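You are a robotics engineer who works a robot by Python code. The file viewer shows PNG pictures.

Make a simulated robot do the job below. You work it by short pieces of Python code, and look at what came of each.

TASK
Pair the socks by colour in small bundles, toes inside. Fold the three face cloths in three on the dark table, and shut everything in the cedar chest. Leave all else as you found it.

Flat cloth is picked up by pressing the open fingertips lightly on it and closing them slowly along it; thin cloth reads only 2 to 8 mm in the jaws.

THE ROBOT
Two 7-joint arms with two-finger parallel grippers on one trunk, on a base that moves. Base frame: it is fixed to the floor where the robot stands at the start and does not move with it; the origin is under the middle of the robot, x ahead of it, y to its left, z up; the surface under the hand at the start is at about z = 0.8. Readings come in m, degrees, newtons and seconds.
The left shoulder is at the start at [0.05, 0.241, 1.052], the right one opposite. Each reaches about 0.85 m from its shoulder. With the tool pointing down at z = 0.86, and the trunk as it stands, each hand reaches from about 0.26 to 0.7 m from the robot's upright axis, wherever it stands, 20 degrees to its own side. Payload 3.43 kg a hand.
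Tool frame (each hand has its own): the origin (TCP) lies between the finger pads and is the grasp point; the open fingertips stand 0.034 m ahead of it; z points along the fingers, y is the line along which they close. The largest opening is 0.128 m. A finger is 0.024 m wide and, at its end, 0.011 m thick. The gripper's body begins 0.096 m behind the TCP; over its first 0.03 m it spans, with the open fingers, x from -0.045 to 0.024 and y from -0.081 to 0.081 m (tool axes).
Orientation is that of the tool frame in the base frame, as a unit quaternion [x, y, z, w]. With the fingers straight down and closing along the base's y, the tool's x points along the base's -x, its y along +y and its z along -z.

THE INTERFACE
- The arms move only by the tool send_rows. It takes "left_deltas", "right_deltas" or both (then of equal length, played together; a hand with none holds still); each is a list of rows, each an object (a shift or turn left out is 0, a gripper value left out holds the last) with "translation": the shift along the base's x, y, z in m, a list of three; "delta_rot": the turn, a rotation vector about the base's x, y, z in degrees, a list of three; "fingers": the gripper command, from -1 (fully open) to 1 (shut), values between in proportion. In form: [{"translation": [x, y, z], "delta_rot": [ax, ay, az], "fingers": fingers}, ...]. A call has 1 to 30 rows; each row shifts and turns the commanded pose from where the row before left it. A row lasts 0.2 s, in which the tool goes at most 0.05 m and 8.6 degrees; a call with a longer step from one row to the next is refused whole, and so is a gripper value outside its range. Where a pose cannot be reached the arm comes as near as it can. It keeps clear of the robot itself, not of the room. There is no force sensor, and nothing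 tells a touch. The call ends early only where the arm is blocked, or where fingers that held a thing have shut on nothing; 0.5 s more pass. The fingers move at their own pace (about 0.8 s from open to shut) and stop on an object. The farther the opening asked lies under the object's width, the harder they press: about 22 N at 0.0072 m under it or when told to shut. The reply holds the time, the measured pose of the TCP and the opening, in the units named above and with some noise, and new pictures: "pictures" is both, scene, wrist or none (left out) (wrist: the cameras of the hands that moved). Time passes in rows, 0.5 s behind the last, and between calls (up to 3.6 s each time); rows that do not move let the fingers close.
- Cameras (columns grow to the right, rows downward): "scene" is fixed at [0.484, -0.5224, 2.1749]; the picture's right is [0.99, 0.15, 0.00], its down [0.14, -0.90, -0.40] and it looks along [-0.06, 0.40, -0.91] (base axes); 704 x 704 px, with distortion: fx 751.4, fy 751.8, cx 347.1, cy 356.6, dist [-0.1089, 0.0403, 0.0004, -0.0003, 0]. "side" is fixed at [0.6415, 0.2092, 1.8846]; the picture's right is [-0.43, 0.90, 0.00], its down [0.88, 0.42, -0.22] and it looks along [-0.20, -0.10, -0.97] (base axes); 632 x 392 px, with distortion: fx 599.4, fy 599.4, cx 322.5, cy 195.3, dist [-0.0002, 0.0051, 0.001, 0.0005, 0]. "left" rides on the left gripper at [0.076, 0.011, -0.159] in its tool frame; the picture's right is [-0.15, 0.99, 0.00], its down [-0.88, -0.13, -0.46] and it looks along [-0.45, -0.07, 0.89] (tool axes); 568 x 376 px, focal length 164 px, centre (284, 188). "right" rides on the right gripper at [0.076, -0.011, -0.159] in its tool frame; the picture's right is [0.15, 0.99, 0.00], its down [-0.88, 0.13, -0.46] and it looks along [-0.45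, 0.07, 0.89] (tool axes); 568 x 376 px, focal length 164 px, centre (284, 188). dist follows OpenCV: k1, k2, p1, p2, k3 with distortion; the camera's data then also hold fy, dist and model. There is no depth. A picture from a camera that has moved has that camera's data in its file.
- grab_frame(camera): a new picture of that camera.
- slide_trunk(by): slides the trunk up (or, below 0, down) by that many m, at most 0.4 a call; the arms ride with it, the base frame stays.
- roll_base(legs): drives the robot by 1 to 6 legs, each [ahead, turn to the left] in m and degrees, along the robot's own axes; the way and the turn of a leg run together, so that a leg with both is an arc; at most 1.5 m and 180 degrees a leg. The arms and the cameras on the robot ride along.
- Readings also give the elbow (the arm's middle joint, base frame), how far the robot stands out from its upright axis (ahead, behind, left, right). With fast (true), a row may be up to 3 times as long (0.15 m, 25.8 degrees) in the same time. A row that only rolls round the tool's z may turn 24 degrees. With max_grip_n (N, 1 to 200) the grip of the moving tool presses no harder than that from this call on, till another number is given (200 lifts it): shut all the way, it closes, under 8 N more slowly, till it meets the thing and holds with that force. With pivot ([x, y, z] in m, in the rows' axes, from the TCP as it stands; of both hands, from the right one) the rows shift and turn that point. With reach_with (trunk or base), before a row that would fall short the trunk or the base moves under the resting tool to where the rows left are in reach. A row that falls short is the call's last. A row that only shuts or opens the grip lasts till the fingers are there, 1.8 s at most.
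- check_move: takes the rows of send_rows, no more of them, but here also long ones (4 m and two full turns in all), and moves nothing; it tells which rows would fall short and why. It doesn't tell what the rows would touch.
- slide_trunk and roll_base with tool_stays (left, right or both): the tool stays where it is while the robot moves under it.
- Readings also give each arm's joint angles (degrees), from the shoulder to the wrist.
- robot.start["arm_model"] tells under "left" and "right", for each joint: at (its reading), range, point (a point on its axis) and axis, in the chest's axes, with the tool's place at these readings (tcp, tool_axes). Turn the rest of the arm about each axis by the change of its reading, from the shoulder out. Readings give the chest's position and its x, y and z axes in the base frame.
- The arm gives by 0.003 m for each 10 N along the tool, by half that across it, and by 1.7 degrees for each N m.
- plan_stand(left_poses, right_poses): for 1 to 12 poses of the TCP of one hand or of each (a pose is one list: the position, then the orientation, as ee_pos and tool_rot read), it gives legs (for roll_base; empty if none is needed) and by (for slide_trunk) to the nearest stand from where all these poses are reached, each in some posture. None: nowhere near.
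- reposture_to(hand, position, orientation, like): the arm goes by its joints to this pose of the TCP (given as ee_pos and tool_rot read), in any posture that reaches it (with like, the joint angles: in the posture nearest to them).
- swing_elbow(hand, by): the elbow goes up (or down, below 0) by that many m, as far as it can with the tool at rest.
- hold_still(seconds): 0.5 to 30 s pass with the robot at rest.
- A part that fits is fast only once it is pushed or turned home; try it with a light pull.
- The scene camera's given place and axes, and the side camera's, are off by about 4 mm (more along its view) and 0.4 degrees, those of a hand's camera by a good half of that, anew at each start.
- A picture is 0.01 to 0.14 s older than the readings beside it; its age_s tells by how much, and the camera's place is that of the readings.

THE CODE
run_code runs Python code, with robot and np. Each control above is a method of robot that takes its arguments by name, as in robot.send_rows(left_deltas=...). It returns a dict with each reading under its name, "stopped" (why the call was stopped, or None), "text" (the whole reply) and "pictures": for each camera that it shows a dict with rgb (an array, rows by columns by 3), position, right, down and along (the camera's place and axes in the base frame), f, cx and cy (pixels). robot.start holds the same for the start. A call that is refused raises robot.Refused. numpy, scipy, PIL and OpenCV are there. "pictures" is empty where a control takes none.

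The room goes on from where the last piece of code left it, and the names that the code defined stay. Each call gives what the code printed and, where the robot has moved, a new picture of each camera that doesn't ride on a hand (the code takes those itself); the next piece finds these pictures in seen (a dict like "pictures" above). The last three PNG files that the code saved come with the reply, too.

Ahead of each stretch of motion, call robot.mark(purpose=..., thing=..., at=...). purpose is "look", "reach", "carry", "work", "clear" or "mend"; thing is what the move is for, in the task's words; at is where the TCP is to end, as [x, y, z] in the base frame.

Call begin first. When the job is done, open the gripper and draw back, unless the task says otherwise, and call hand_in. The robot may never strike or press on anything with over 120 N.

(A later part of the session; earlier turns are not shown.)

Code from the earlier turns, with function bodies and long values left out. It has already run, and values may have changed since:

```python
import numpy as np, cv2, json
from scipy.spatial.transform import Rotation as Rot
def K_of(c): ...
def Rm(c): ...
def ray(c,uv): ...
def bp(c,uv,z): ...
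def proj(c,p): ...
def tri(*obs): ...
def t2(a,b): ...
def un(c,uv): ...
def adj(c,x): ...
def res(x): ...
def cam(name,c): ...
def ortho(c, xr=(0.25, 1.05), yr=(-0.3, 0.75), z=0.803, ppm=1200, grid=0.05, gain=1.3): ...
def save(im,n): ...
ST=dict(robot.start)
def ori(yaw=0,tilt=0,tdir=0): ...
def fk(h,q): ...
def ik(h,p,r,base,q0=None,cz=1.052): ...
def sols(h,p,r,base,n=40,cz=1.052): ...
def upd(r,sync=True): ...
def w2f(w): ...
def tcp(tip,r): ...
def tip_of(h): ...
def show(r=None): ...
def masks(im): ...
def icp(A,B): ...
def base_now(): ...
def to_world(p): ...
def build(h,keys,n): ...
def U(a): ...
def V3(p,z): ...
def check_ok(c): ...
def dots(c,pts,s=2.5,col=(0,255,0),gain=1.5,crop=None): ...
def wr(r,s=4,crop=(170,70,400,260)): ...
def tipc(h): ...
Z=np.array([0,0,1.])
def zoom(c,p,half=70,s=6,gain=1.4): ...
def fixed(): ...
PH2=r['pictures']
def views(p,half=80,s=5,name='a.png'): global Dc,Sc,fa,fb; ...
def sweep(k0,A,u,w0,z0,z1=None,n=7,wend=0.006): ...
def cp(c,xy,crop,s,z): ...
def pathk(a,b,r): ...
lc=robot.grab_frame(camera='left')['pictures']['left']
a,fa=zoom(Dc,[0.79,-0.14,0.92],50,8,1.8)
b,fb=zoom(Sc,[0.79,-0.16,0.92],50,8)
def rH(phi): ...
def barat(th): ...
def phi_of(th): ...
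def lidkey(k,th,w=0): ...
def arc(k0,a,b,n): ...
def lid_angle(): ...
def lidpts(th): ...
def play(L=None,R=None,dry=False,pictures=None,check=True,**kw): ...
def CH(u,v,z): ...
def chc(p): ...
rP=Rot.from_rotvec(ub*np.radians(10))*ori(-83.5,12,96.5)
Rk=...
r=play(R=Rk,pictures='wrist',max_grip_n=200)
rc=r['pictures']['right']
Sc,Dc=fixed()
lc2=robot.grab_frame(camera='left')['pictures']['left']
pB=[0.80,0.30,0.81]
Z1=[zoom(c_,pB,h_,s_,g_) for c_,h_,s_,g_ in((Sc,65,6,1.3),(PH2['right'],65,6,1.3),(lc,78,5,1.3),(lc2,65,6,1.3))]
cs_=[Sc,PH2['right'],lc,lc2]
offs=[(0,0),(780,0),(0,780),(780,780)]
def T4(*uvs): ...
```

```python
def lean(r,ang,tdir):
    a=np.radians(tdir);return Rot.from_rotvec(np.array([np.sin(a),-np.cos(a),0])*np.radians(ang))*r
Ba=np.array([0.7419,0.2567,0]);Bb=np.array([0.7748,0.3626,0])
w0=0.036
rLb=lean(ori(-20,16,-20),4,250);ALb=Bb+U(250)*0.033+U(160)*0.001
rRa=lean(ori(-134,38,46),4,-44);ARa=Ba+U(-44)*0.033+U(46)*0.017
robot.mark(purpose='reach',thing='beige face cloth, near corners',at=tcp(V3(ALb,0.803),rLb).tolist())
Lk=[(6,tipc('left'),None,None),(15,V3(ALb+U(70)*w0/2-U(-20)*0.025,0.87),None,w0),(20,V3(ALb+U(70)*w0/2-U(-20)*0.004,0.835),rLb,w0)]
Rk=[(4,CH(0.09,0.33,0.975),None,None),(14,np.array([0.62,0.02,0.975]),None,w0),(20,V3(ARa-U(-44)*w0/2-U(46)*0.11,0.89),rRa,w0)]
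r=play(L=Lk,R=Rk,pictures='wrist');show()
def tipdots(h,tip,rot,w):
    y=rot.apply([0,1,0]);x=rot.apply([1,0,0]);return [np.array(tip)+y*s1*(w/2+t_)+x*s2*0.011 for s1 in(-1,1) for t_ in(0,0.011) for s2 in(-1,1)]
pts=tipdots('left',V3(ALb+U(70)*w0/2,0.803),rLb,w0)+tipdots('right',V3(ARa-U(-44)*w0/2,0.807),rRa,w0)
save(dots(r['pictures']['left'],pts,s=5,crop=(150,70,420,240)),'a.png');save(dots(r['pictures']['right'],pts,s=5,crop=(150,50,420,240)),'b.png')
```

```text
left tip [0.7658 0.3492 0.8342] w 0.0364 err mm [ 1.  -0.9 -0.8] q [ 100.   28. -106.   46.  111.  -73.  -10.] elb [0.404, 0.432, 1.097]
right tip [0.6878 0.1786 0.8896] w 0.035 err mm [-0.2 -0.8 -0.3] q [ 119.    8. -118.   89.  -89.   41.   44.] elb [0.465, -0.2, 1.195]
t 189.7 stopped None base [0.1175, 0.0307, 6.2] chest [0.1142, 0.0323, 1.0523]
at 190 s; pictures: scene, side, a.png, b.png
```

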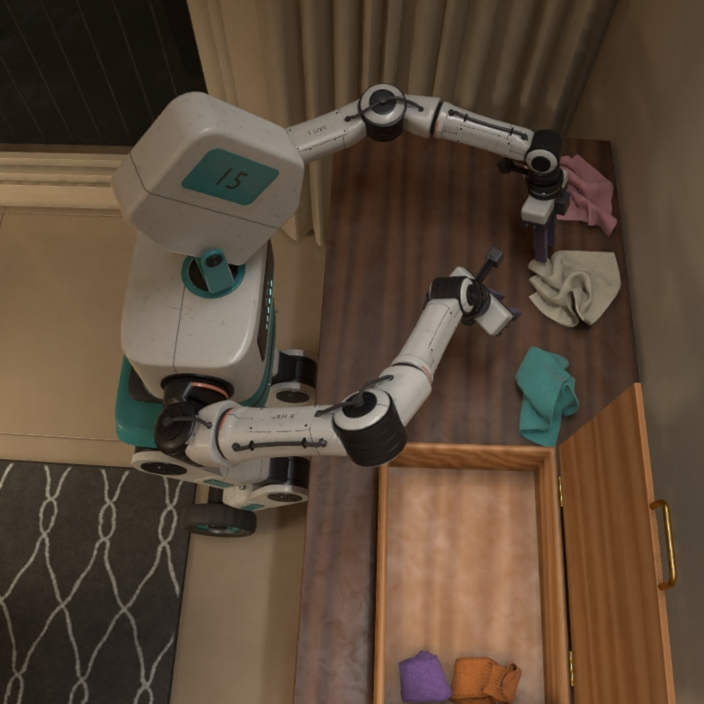

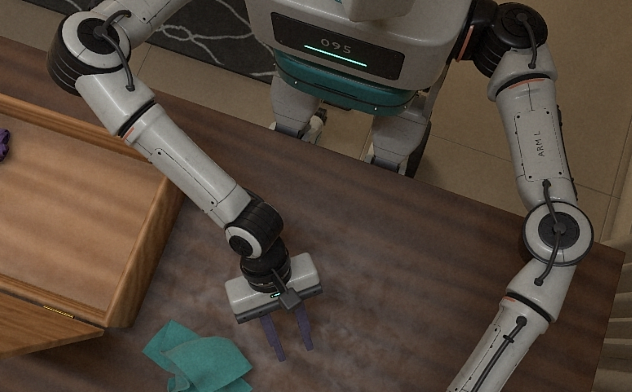

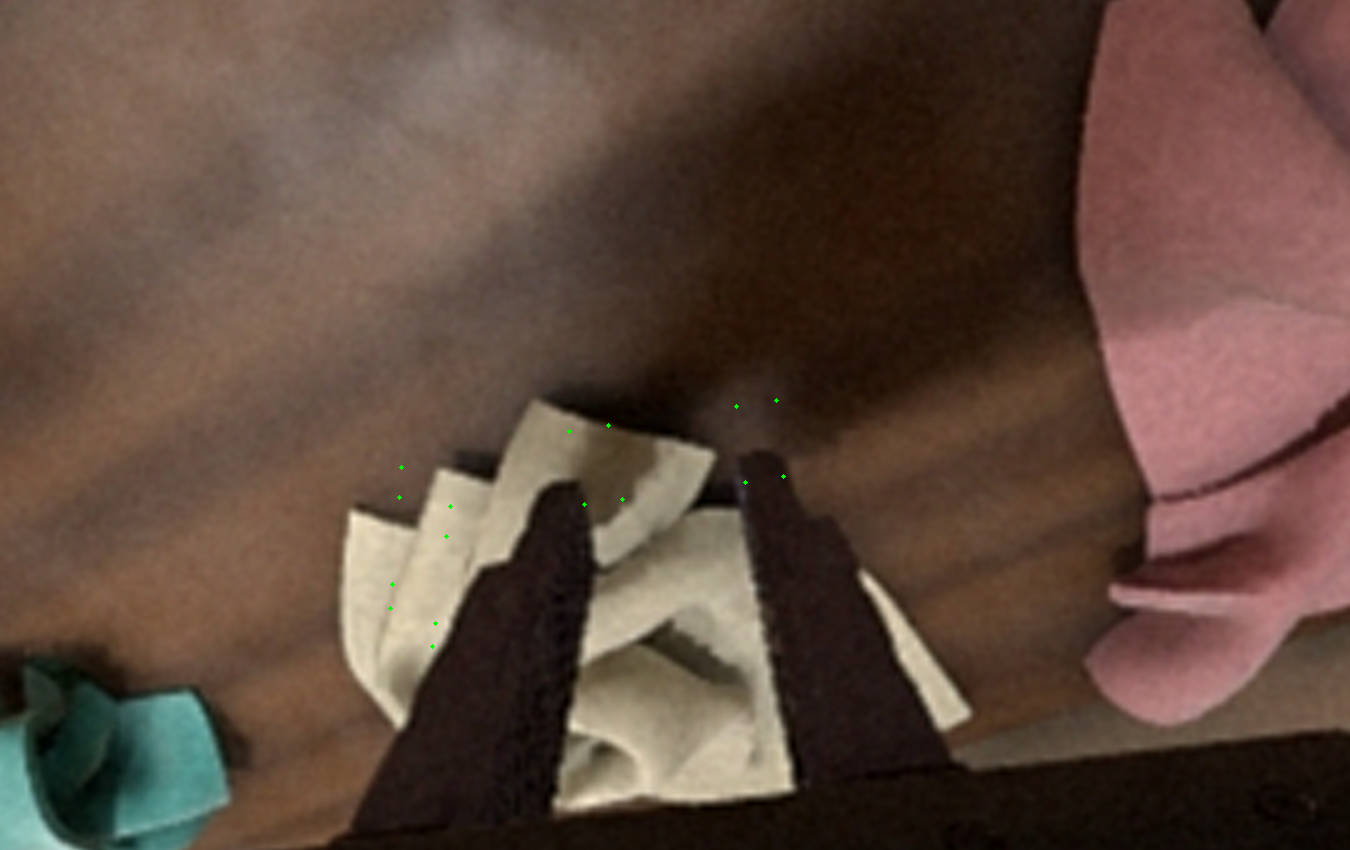

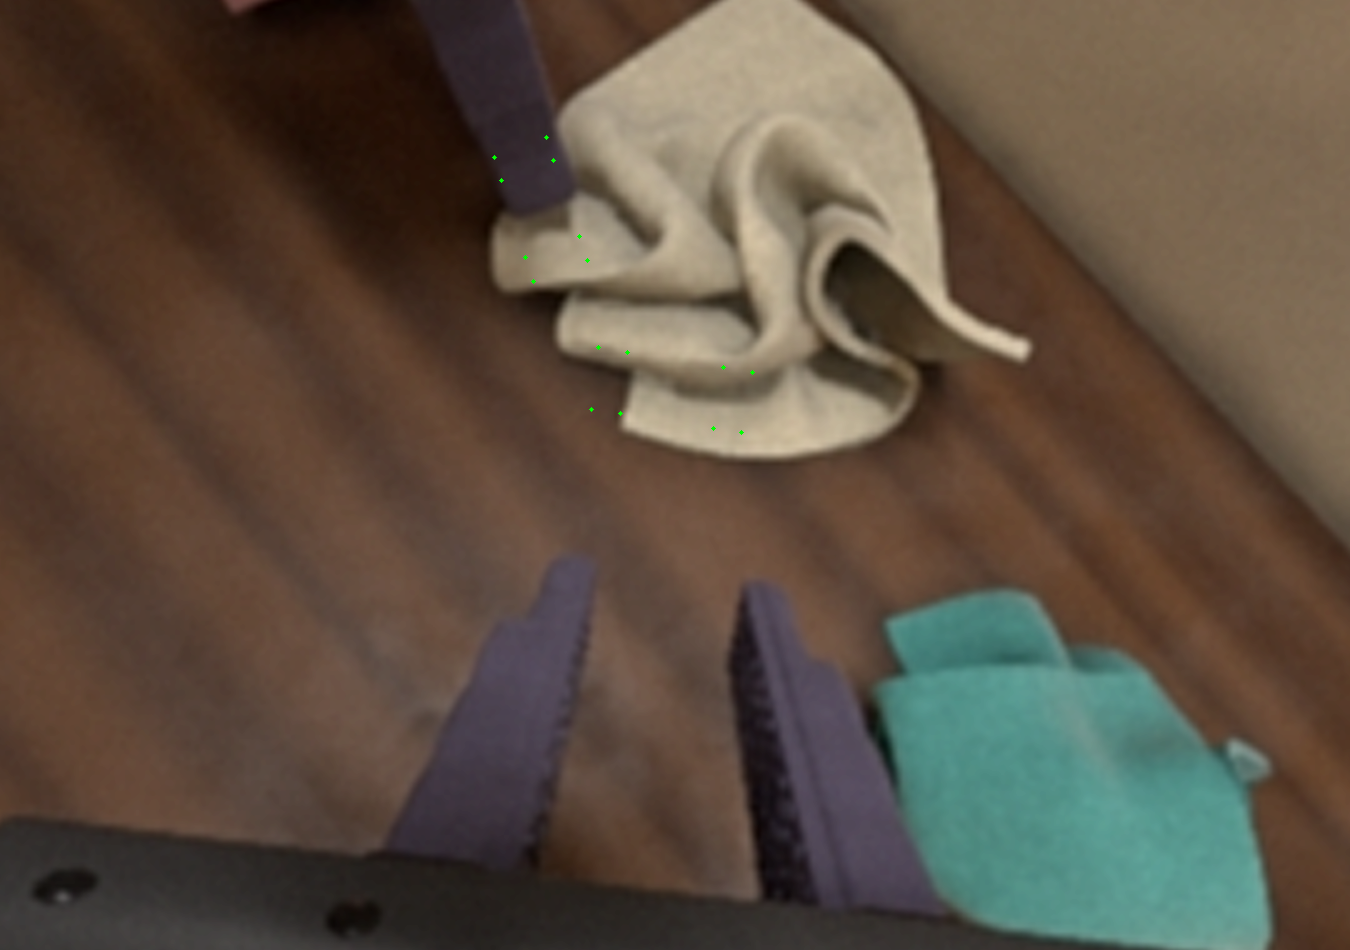

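```python
ALb=Bb+U(250)*0.035+U(-20)*0.002
r=play(L=[(4,V3(ALb+U(70)*w0/2,0.8022),None,w0)]+sweep(5,ALb,U(70),w0,0.8022,0.8030,n=5,wend=0.005),pictures='wrist');show()
a_=dots(r['pictures']['left'],None,s=4,crop=(180,80,380,230))
assert ST['left_width']>0.0015
g=tipc('left')
Lk=[(3,g+np.array([-0.012,0.012,0.02]),None,0),(7,g+np.array([-0.025,0.06,0.035]),ori(-5,16,-5),0)]
Rk=[(2,tipc('right'),None,None),(8,V3(ARa-U(-44)*w0/2-U(46)*0.03,0.835),None,w0)]
r=play(L=Lk,R=Rk,pictures='wrist');show()
pts=tipdots('right',V3(ARa-U(-44)*w0/2,0.807),rRa,w0)
save(np.hstack([a_,dots(r['pictures']['left'],None,s=4,crop=(180,80,380,230))]),'a.png');save(dots(r['pictures']['right'],pts,s=5,crop=(150,30,420,220)),'b.png')
```

```text
left tip [0.7669 0.3308 0.8073] w 0.0068 err mm [ 1.2 -0.5  4.2] q [  98.   27. -105.   49.  109.  -70.   -6.] elb [0.408, 0.43, 1.084]
right tip [0.6874 0.1782 0.8902] w 0.035 err mm [-0.6 -1.2  0.3] q [ 119.    8. -118.   89.  -89.   41.   44.] elb [0.465, -0.2, 1.195]
t 192.9 stopped None base [0.1175, 0.0307, 6.2] chest [0.1136, 0.0322, 1.0523]
left tip [0.7413 0.3906 0.8385] w 0.0034 err mm [ 0.8 -0.7  0.5] q [ 105.   36. -111.   62.  103.  -70.   13.] elb [0.376, 0.468, 1.115]
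right tip [0.7433 0.2365 0.8349] w 0.035 err mm [-0.2 -0.5 -0. ] q [ 105.   -4. -117.   63.  -86.   40.   31.] elb [0.482, -0.13, 1.125]
t 195.0 stopped None base [0.1175, 0.0307, 6.2] chest [0.1141, 0.0324, 1.0523]
at 195 s; pictures: scene, side, a.png, b.png
```

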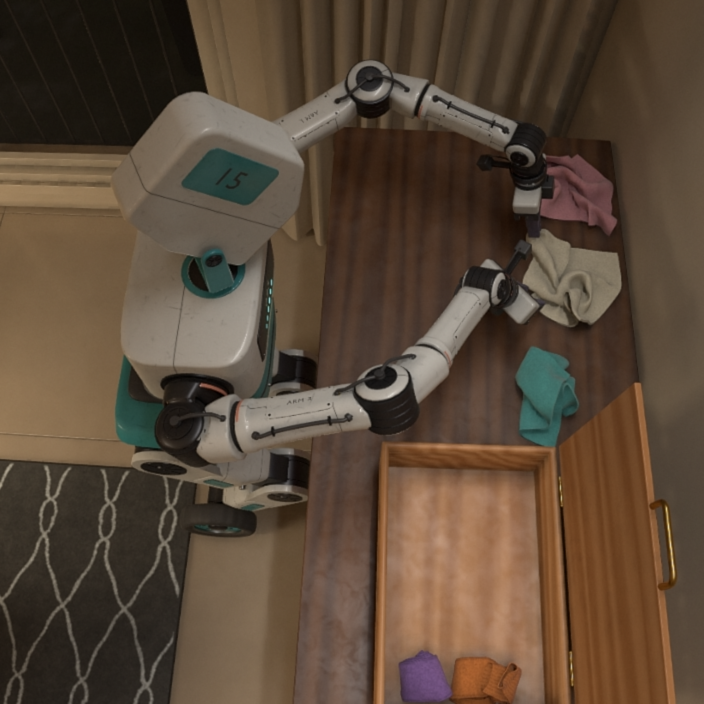

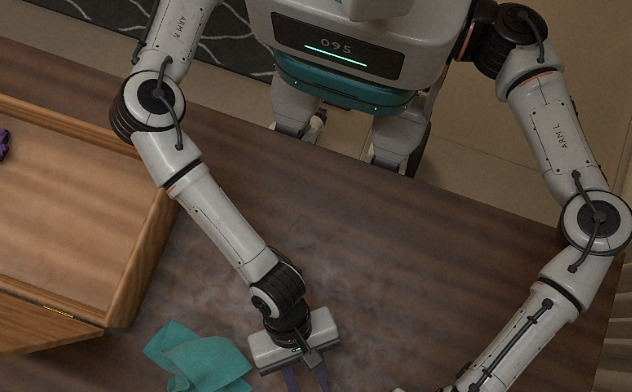

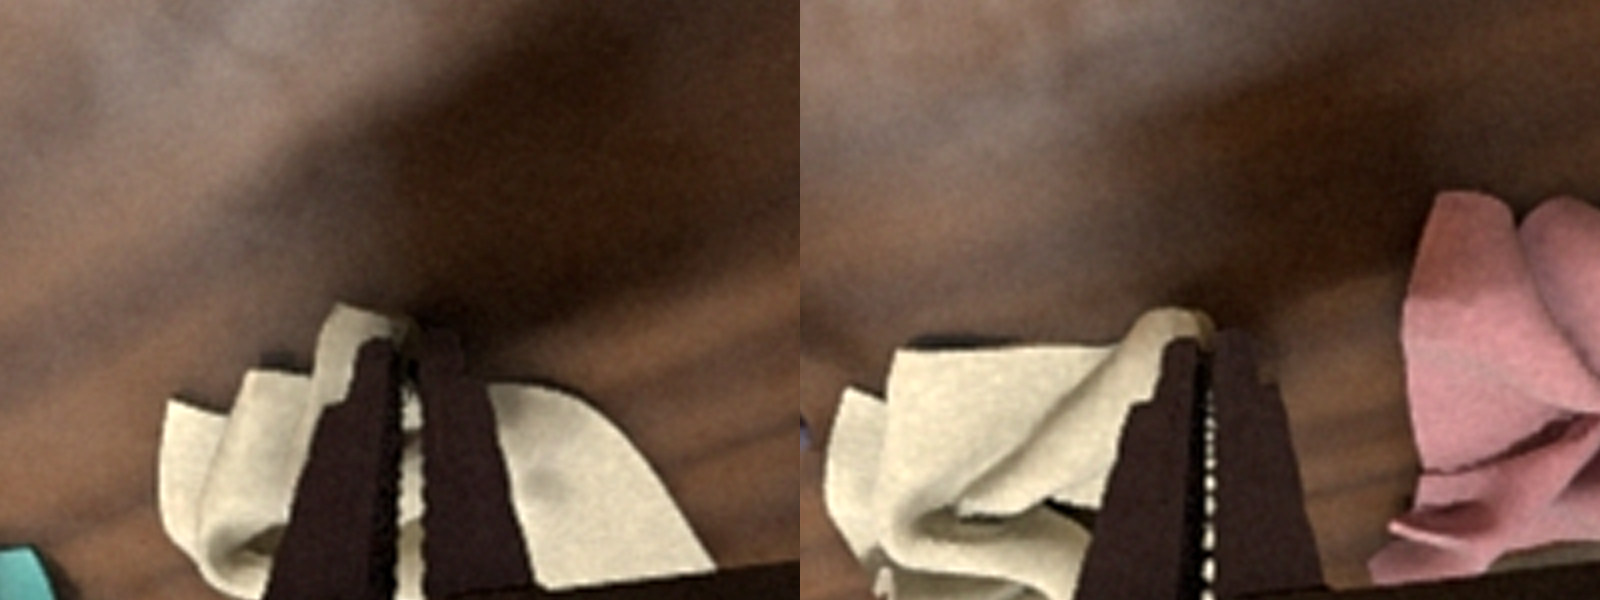

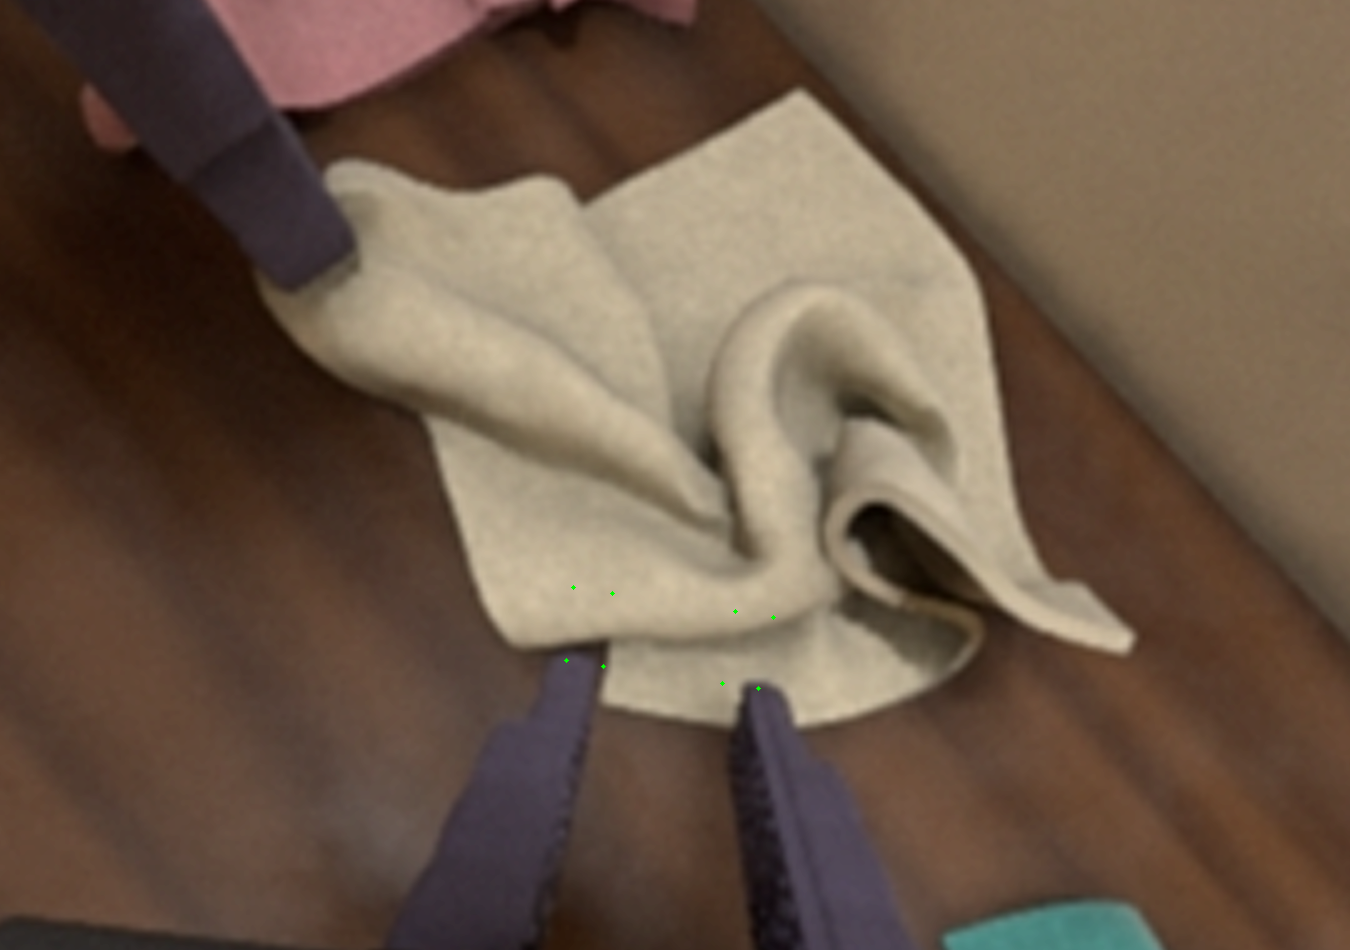

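```python
g=tipc('left');ARa=Ba+U(-44)*0.033+U(46)*0.015
r=play(L=[(4,g+np.array([0.0,0.032,0.008]),None,0)],R=[(4,V3(ARa-U(-44)*w0/2-U(46)*0.012,0.821),None,w0)],pictures='wrist');show()
pts=tipdots('right',V3(ARa-U(-44)*w0/2,0.807),rRa,w0)
save(dots(r['pictures']['right'],pts,s=5,crop=(150,30,420,220)),'b.png')
```

```text
left tip [0.7413 0.4222 0.8464] w 0.0034 err mm [ 0.8 -1.   0.4] q [ 106.   37. -112.   58.  106.  -71.    7.] elb [0.37, 0.474, 1.117]
right tip [0.7548 0.2477 0.821 ] w 0.035 err mm [ 0.1 -0.8  0.1] q [ 102.   -7. -117.   56.  -84.   40.   27.] elb [0.482, -0.113, 1.106]
t 196.1 stopped None base [0.1175, 0.0307, 6.2] chest [0.114, 0.0324, 1.0526]
at 196 s; pictures: scene, side, b.png
```

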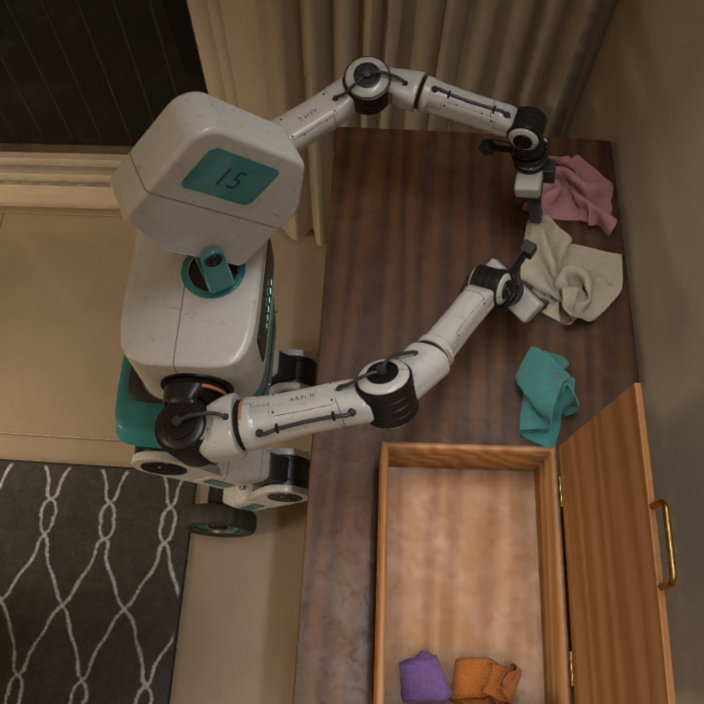

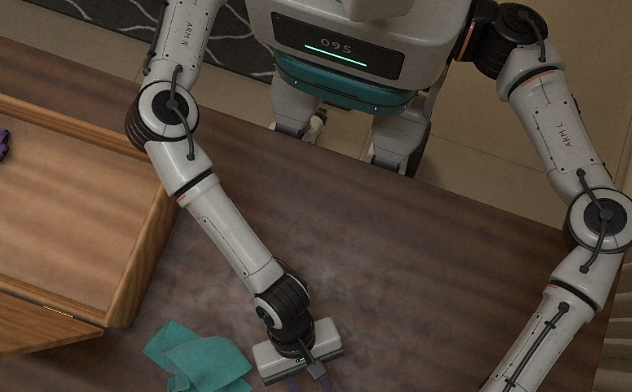

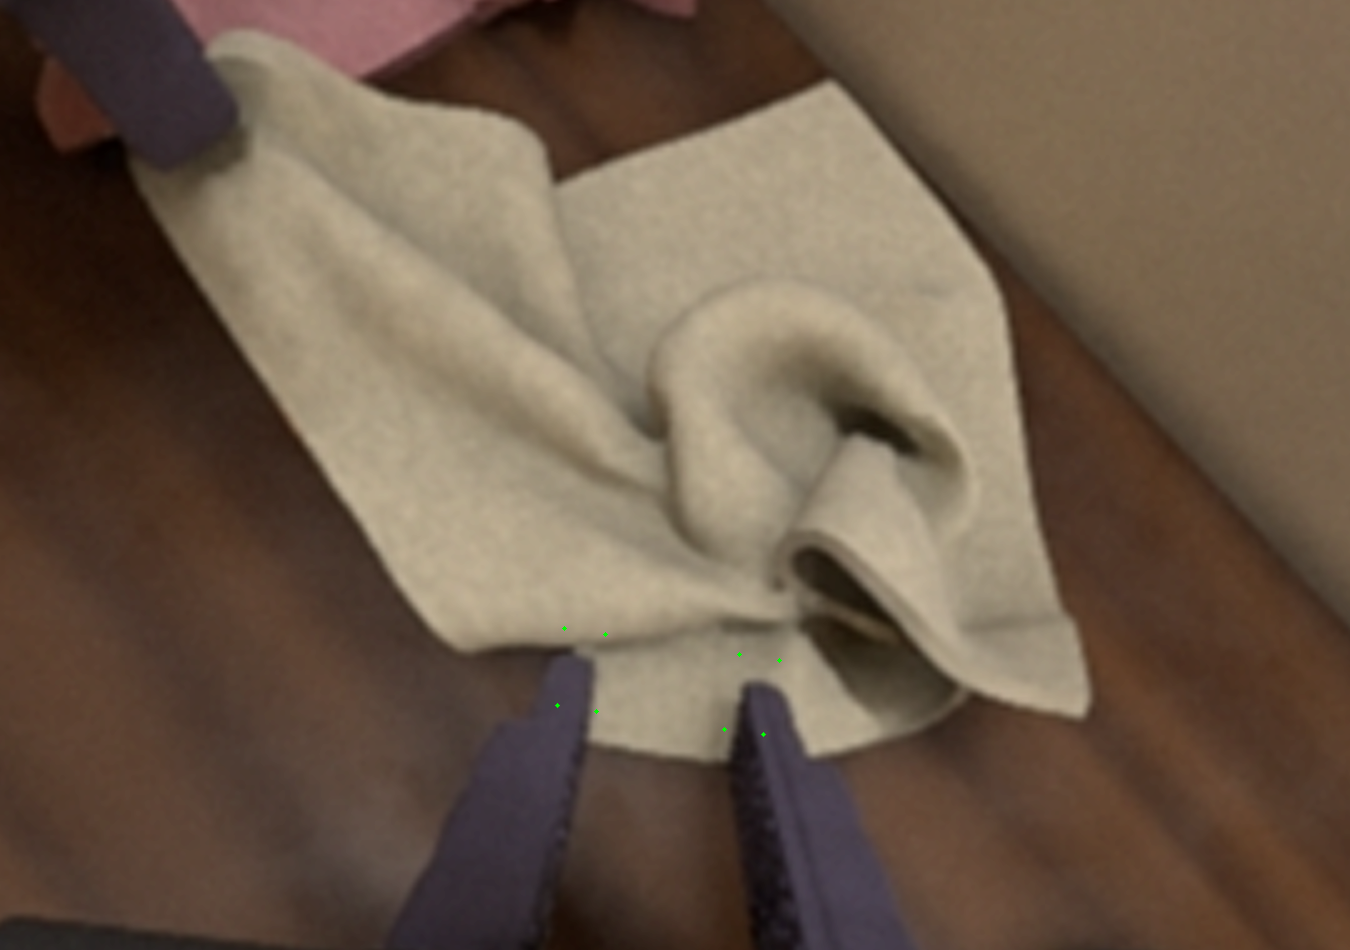

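```python
ARa=Ba+U(-44)*0.026+U(46)*0.017
r=play(R=[(3,V3(ARa-U(-44)*w0/2,0.8068),None,w0)]+sweep(4,ARa,U(136),w0,0.8068,0.8076,n=5,wend=0.005),pictures='wrist');show()
save(dots(r['pictures']['right'],None,s=5,crop=(150,30,420,220)),'b.png')
```

```text
left tip [0.7408 0.4219 0.8464] w 0.0034 err mm [ 0.3 -1.3  0.4] q [ 106.   37. -112.   58.  105.  -71.    7.] elb [0.37, 0.474, 1.117]
right tip [0.7702 0.2539 0.8104] w 0.0065 err mm [-0.5  1.1  2.6] q [  98.  -10. -116.   49.  -84.   40.   23.] elb [0.48, -0.101, 1.087]
t 199.3 stopped None base [0.1175, 0.0307, 6.2] chest [0.1136, 0.0323, 1.0526]
at 199 s; pictures: scene, side, b.png
```

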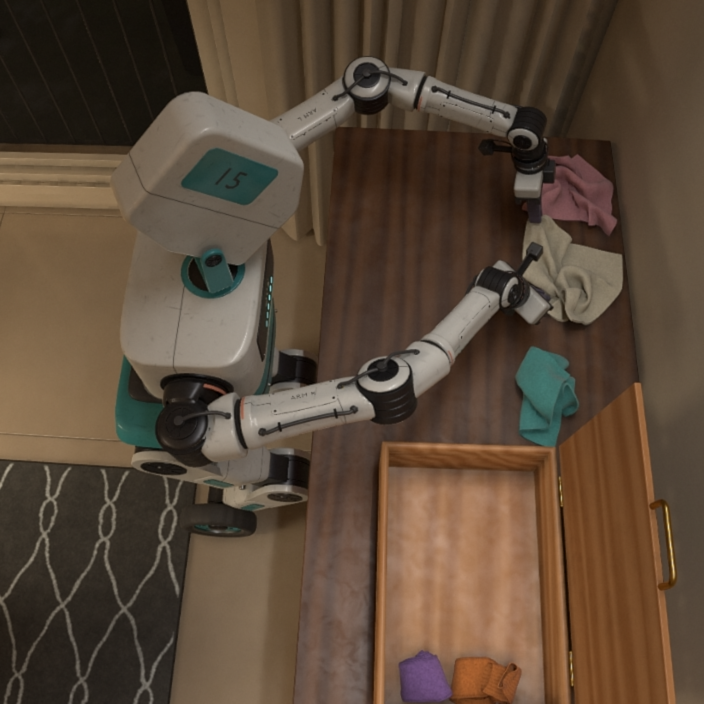

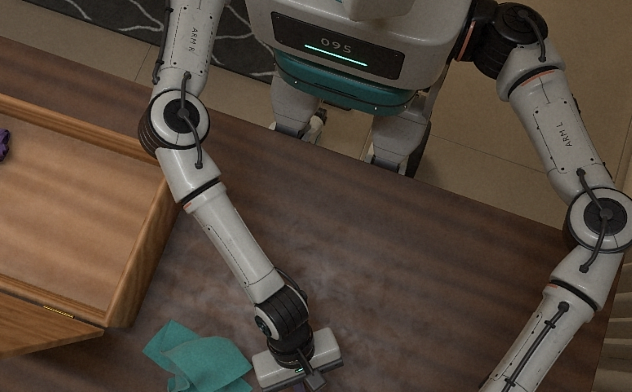

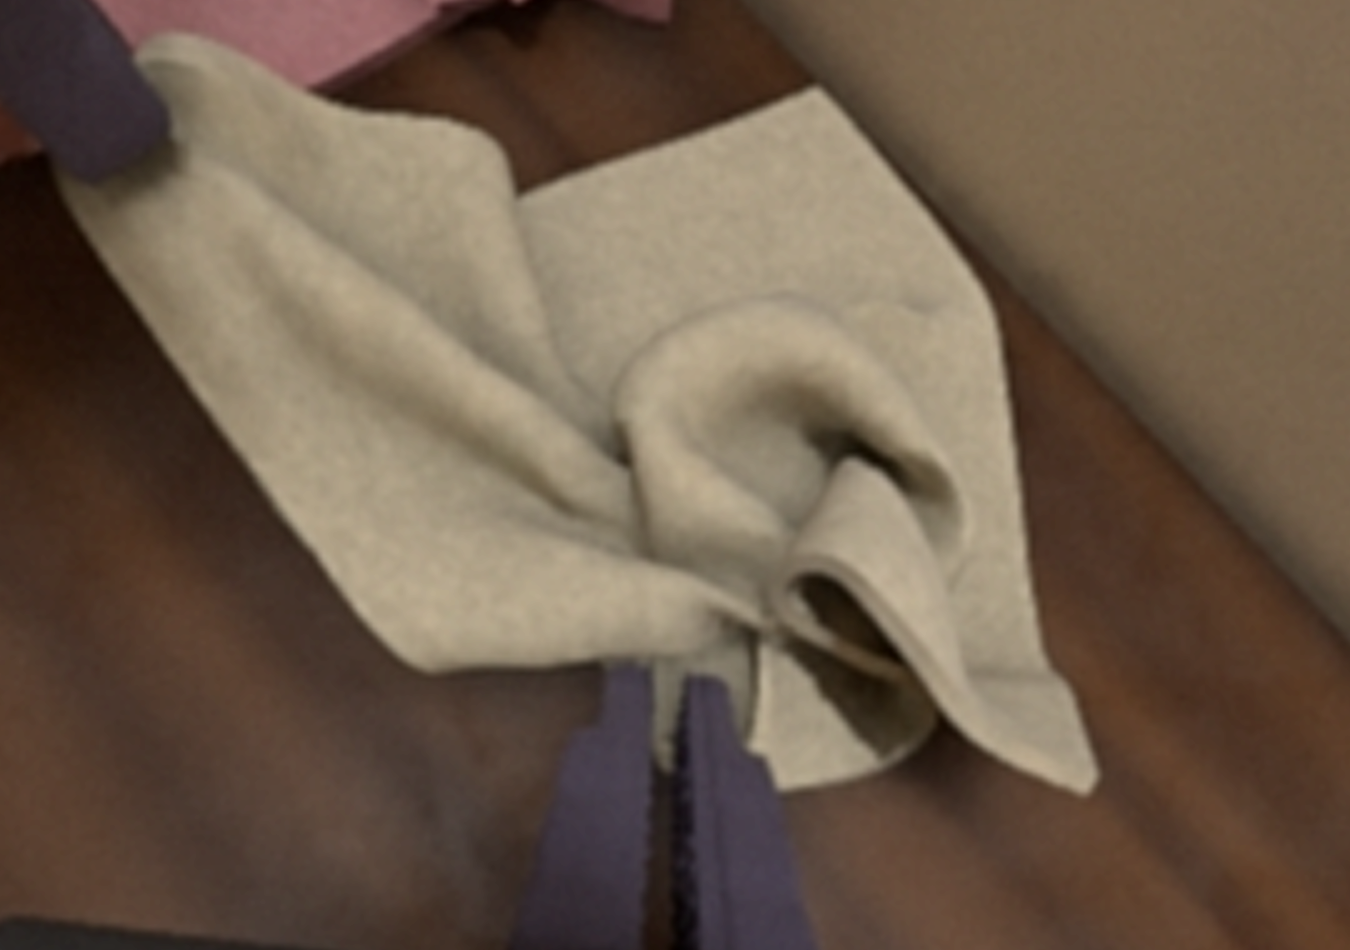

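```python
TA=6.0;ta=U(TA);tb=U(TA+90);O=np.array([0.52,0.13,0])
def WP(a,b,z): return V3(O+ta*a+tb*b,z)
def wc(p): d=np.array(p)-O;return np.array([d@ta,d@tb,p[2]])
robot.mark(purpose='carry',thing='beige face cloth, shaken open',at=WP(0.13,0,1.1).tolist())
gL,gR=tipc('left'),tipc('right')
Lk=[(4,np.array([0.715,0.41,0.91]),None,0),(10,np.array([0.645,0.37,1.04]),None,0),(18,WP(0.14,0.108,1.085),ori(51,48,TA),0)]
Rk=[(4,np.array([0.735,0.225,0.885]),None,0),(10,np.array([0.665,0.16,1.04]),None,0),(18,WP(0.14,-0.108,1.085),ori(TA-90,48,TA),0)]
r=play(L=Lk,R=Rk,pictures='wrist');show()
views(WP(0.14,0,0.97),125,3.2)
save(dots(r['pictures']['left'],None,s=2),'b.png');save(dots(r['pictures']['right'],None,s=2),'c.png')
```

```text
left tip [0.6487 0.2506 1.0855] w 0.0034 err mm [ 0.8 -1.5  0.5] q [ 139.   40. -107.  111.   85.  -74.  116.] elb [0.285, 0.48, 1.238]
right tip [0.6704 0.0372 1.0846] w 0.0037 err mm [-0.2  0.  -0.6] q [ 145.   19. -114.  102.  -88.   68.   -8.] elb [0.3739, -0.267, 1.293]
t 203.4 stopped None base [0.1175, 0.0307, 6.2] chest [0.114, 0.0322, 1.0525]
at 204 s; pictures: scene, side, a.png, b.png, c.png
```

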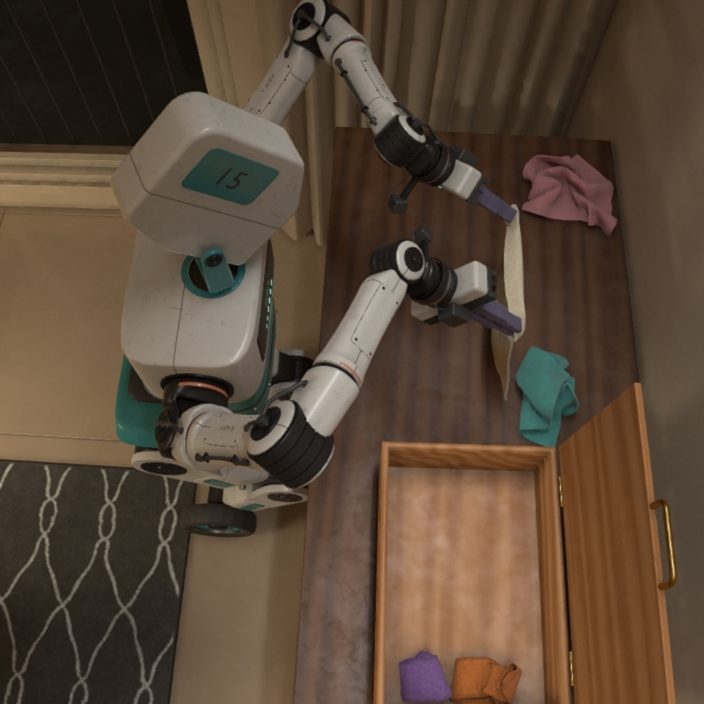

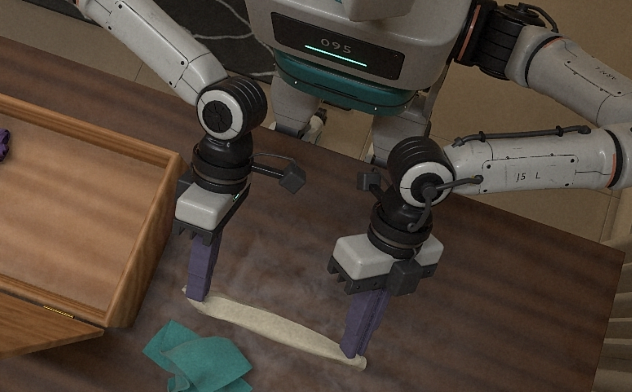

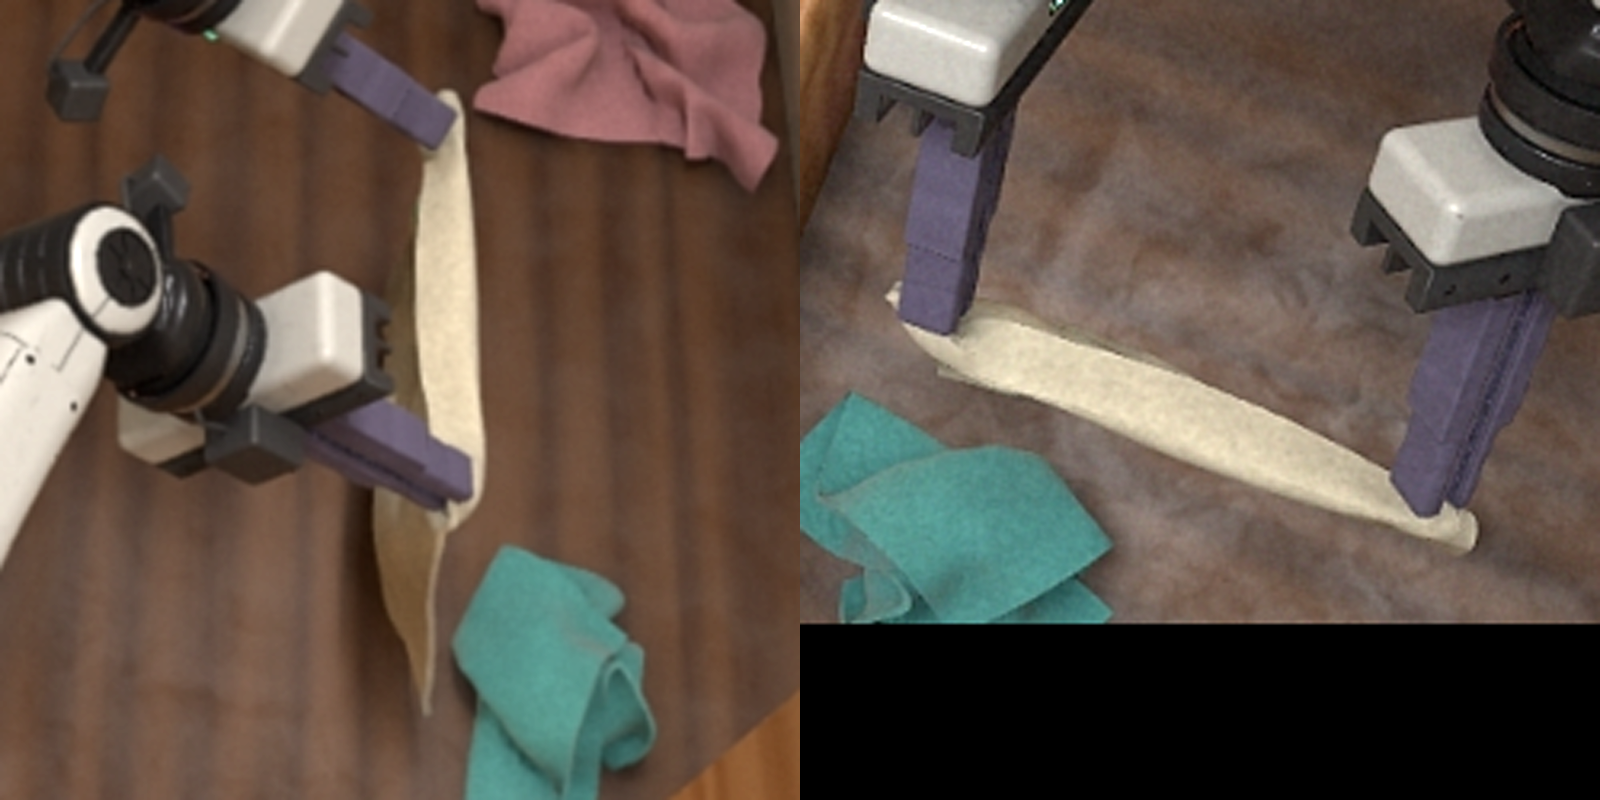

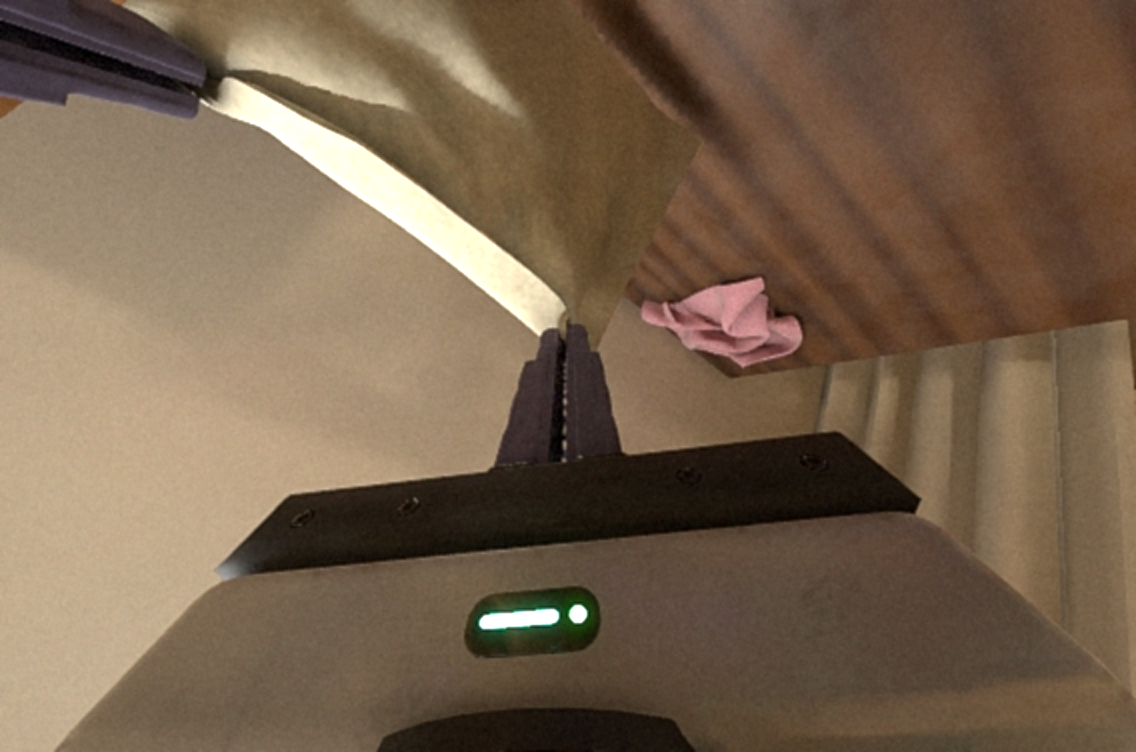

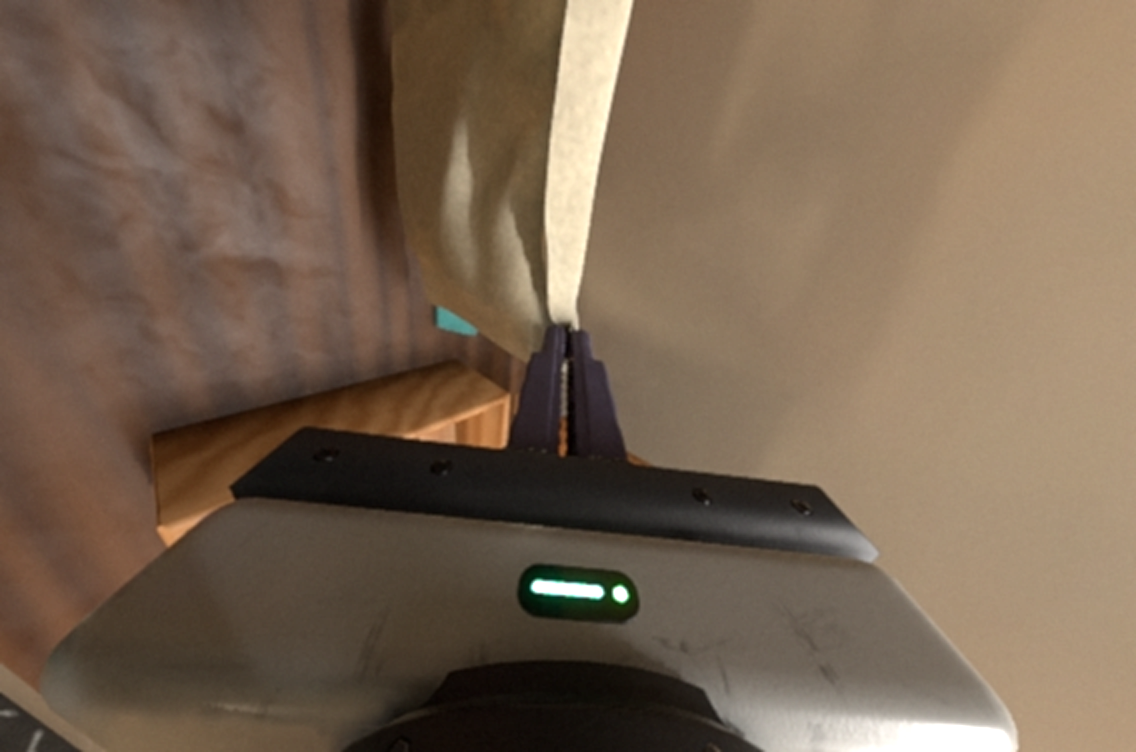

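```python
l_,r_=r['pictures']['left'],r['pictures']['right']
p,e=tri((Sc,fa(428,716)),(Dc,fb(938-800,372)),(r_,(np.array([434,306])+.5)/2-.5));print(wc(p),e)
# left lower corner: ray from the left camera, cut with the plane of the cloth
for a_ in(0.13,0.145,0.16):
    d=ray(l_,(np.array([700,140])+.5)/2-.5)[0];t=(a_-(l_['position']-O)@ta)/(d@ta);print(wc(l_['position']+d*t))
print(wc(tri((Sc,fa(452,90)),(Dc,fb(1475-800,535)))[0]),wc(tri((Sc,fa(450,528)),(Dc,fb(888-800,297)))[0]))
```

```text
[ 0.1708 -0.1475  0.8594] [0.001, 0.0036, 0.0035]
[0.13   0.1178 0.8699]
[0.145  0.1228 0.8442]
[0.16   0.1277 0.8185]
[0.1497 0.1291 1.091 ] [ 0.1405 -0.13    1.0805]
at 204 s; pictures: none, as the robot has not moved
```

```python
robot.mark(purpose='work',thing='beige face cloth, laid flat',at=WP(-0.105,0,0.86).tolist())
def laykeys(b,rot): return [(4,WP(0.128,b,1.03),None,0),(8,WP(0.06,b,0.962),None,0),(13,WP(-0.04,b,0.872),None,0),(18,WP(-0.108,b,0.822),rot,0)]
r=play(L=laykeys(0.108,ori(51,8,TA)),R=laykeys(-0.108,ori(TA-90,8,TA)),pictures='wrist');show()
def wortho(c,ar=(-0.2,0.22),br=(-0.2,0.2),z=0.804,ppm=1900,grid=0.05,gain=1.3):
    c=dict(c);Rw=np.array([ta,tb,Z]);c['position']=Rw@(np.array(c['position'])-O)
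    for k in('right','down','along'): c[k]=Rw@np.array(c[k])
    return ortho(c,ar,br,z,ppm,grid,gain)
Sc,Dc=fixed()
save(np.hstack([wortho(Sc),wortho(Dc)]),'a.png')
save(dots(r['pictures']['left'],None,s=2),'b.png');save(dots(r['pictures']['right'],None,s=2),'c.png')
```

```text
left tip [0.4012 0.2249 0.8219] w 0.0034 err mm [ 0.  -1.1 -0.1] q [ 126.   45. -116.  142.   98.  -71.  136.] elb [0.309, 0.5029, 1.181]
right tip [0.4239 0.0108 0.8217] w 0.0031 err mm [ 0.1 -0.6 -0.3] q [ 129.   17. -115.  131.  -75.   60.   13.] elb [0.435, -0.252, 1.236]
t 207.8 stopped None base [0.1175, 0.0307, 6.2] chest [0.1141, 0.0323, 1.0524]
at 208 s; pictures: scene, side, a.png, b.png, c.png
```

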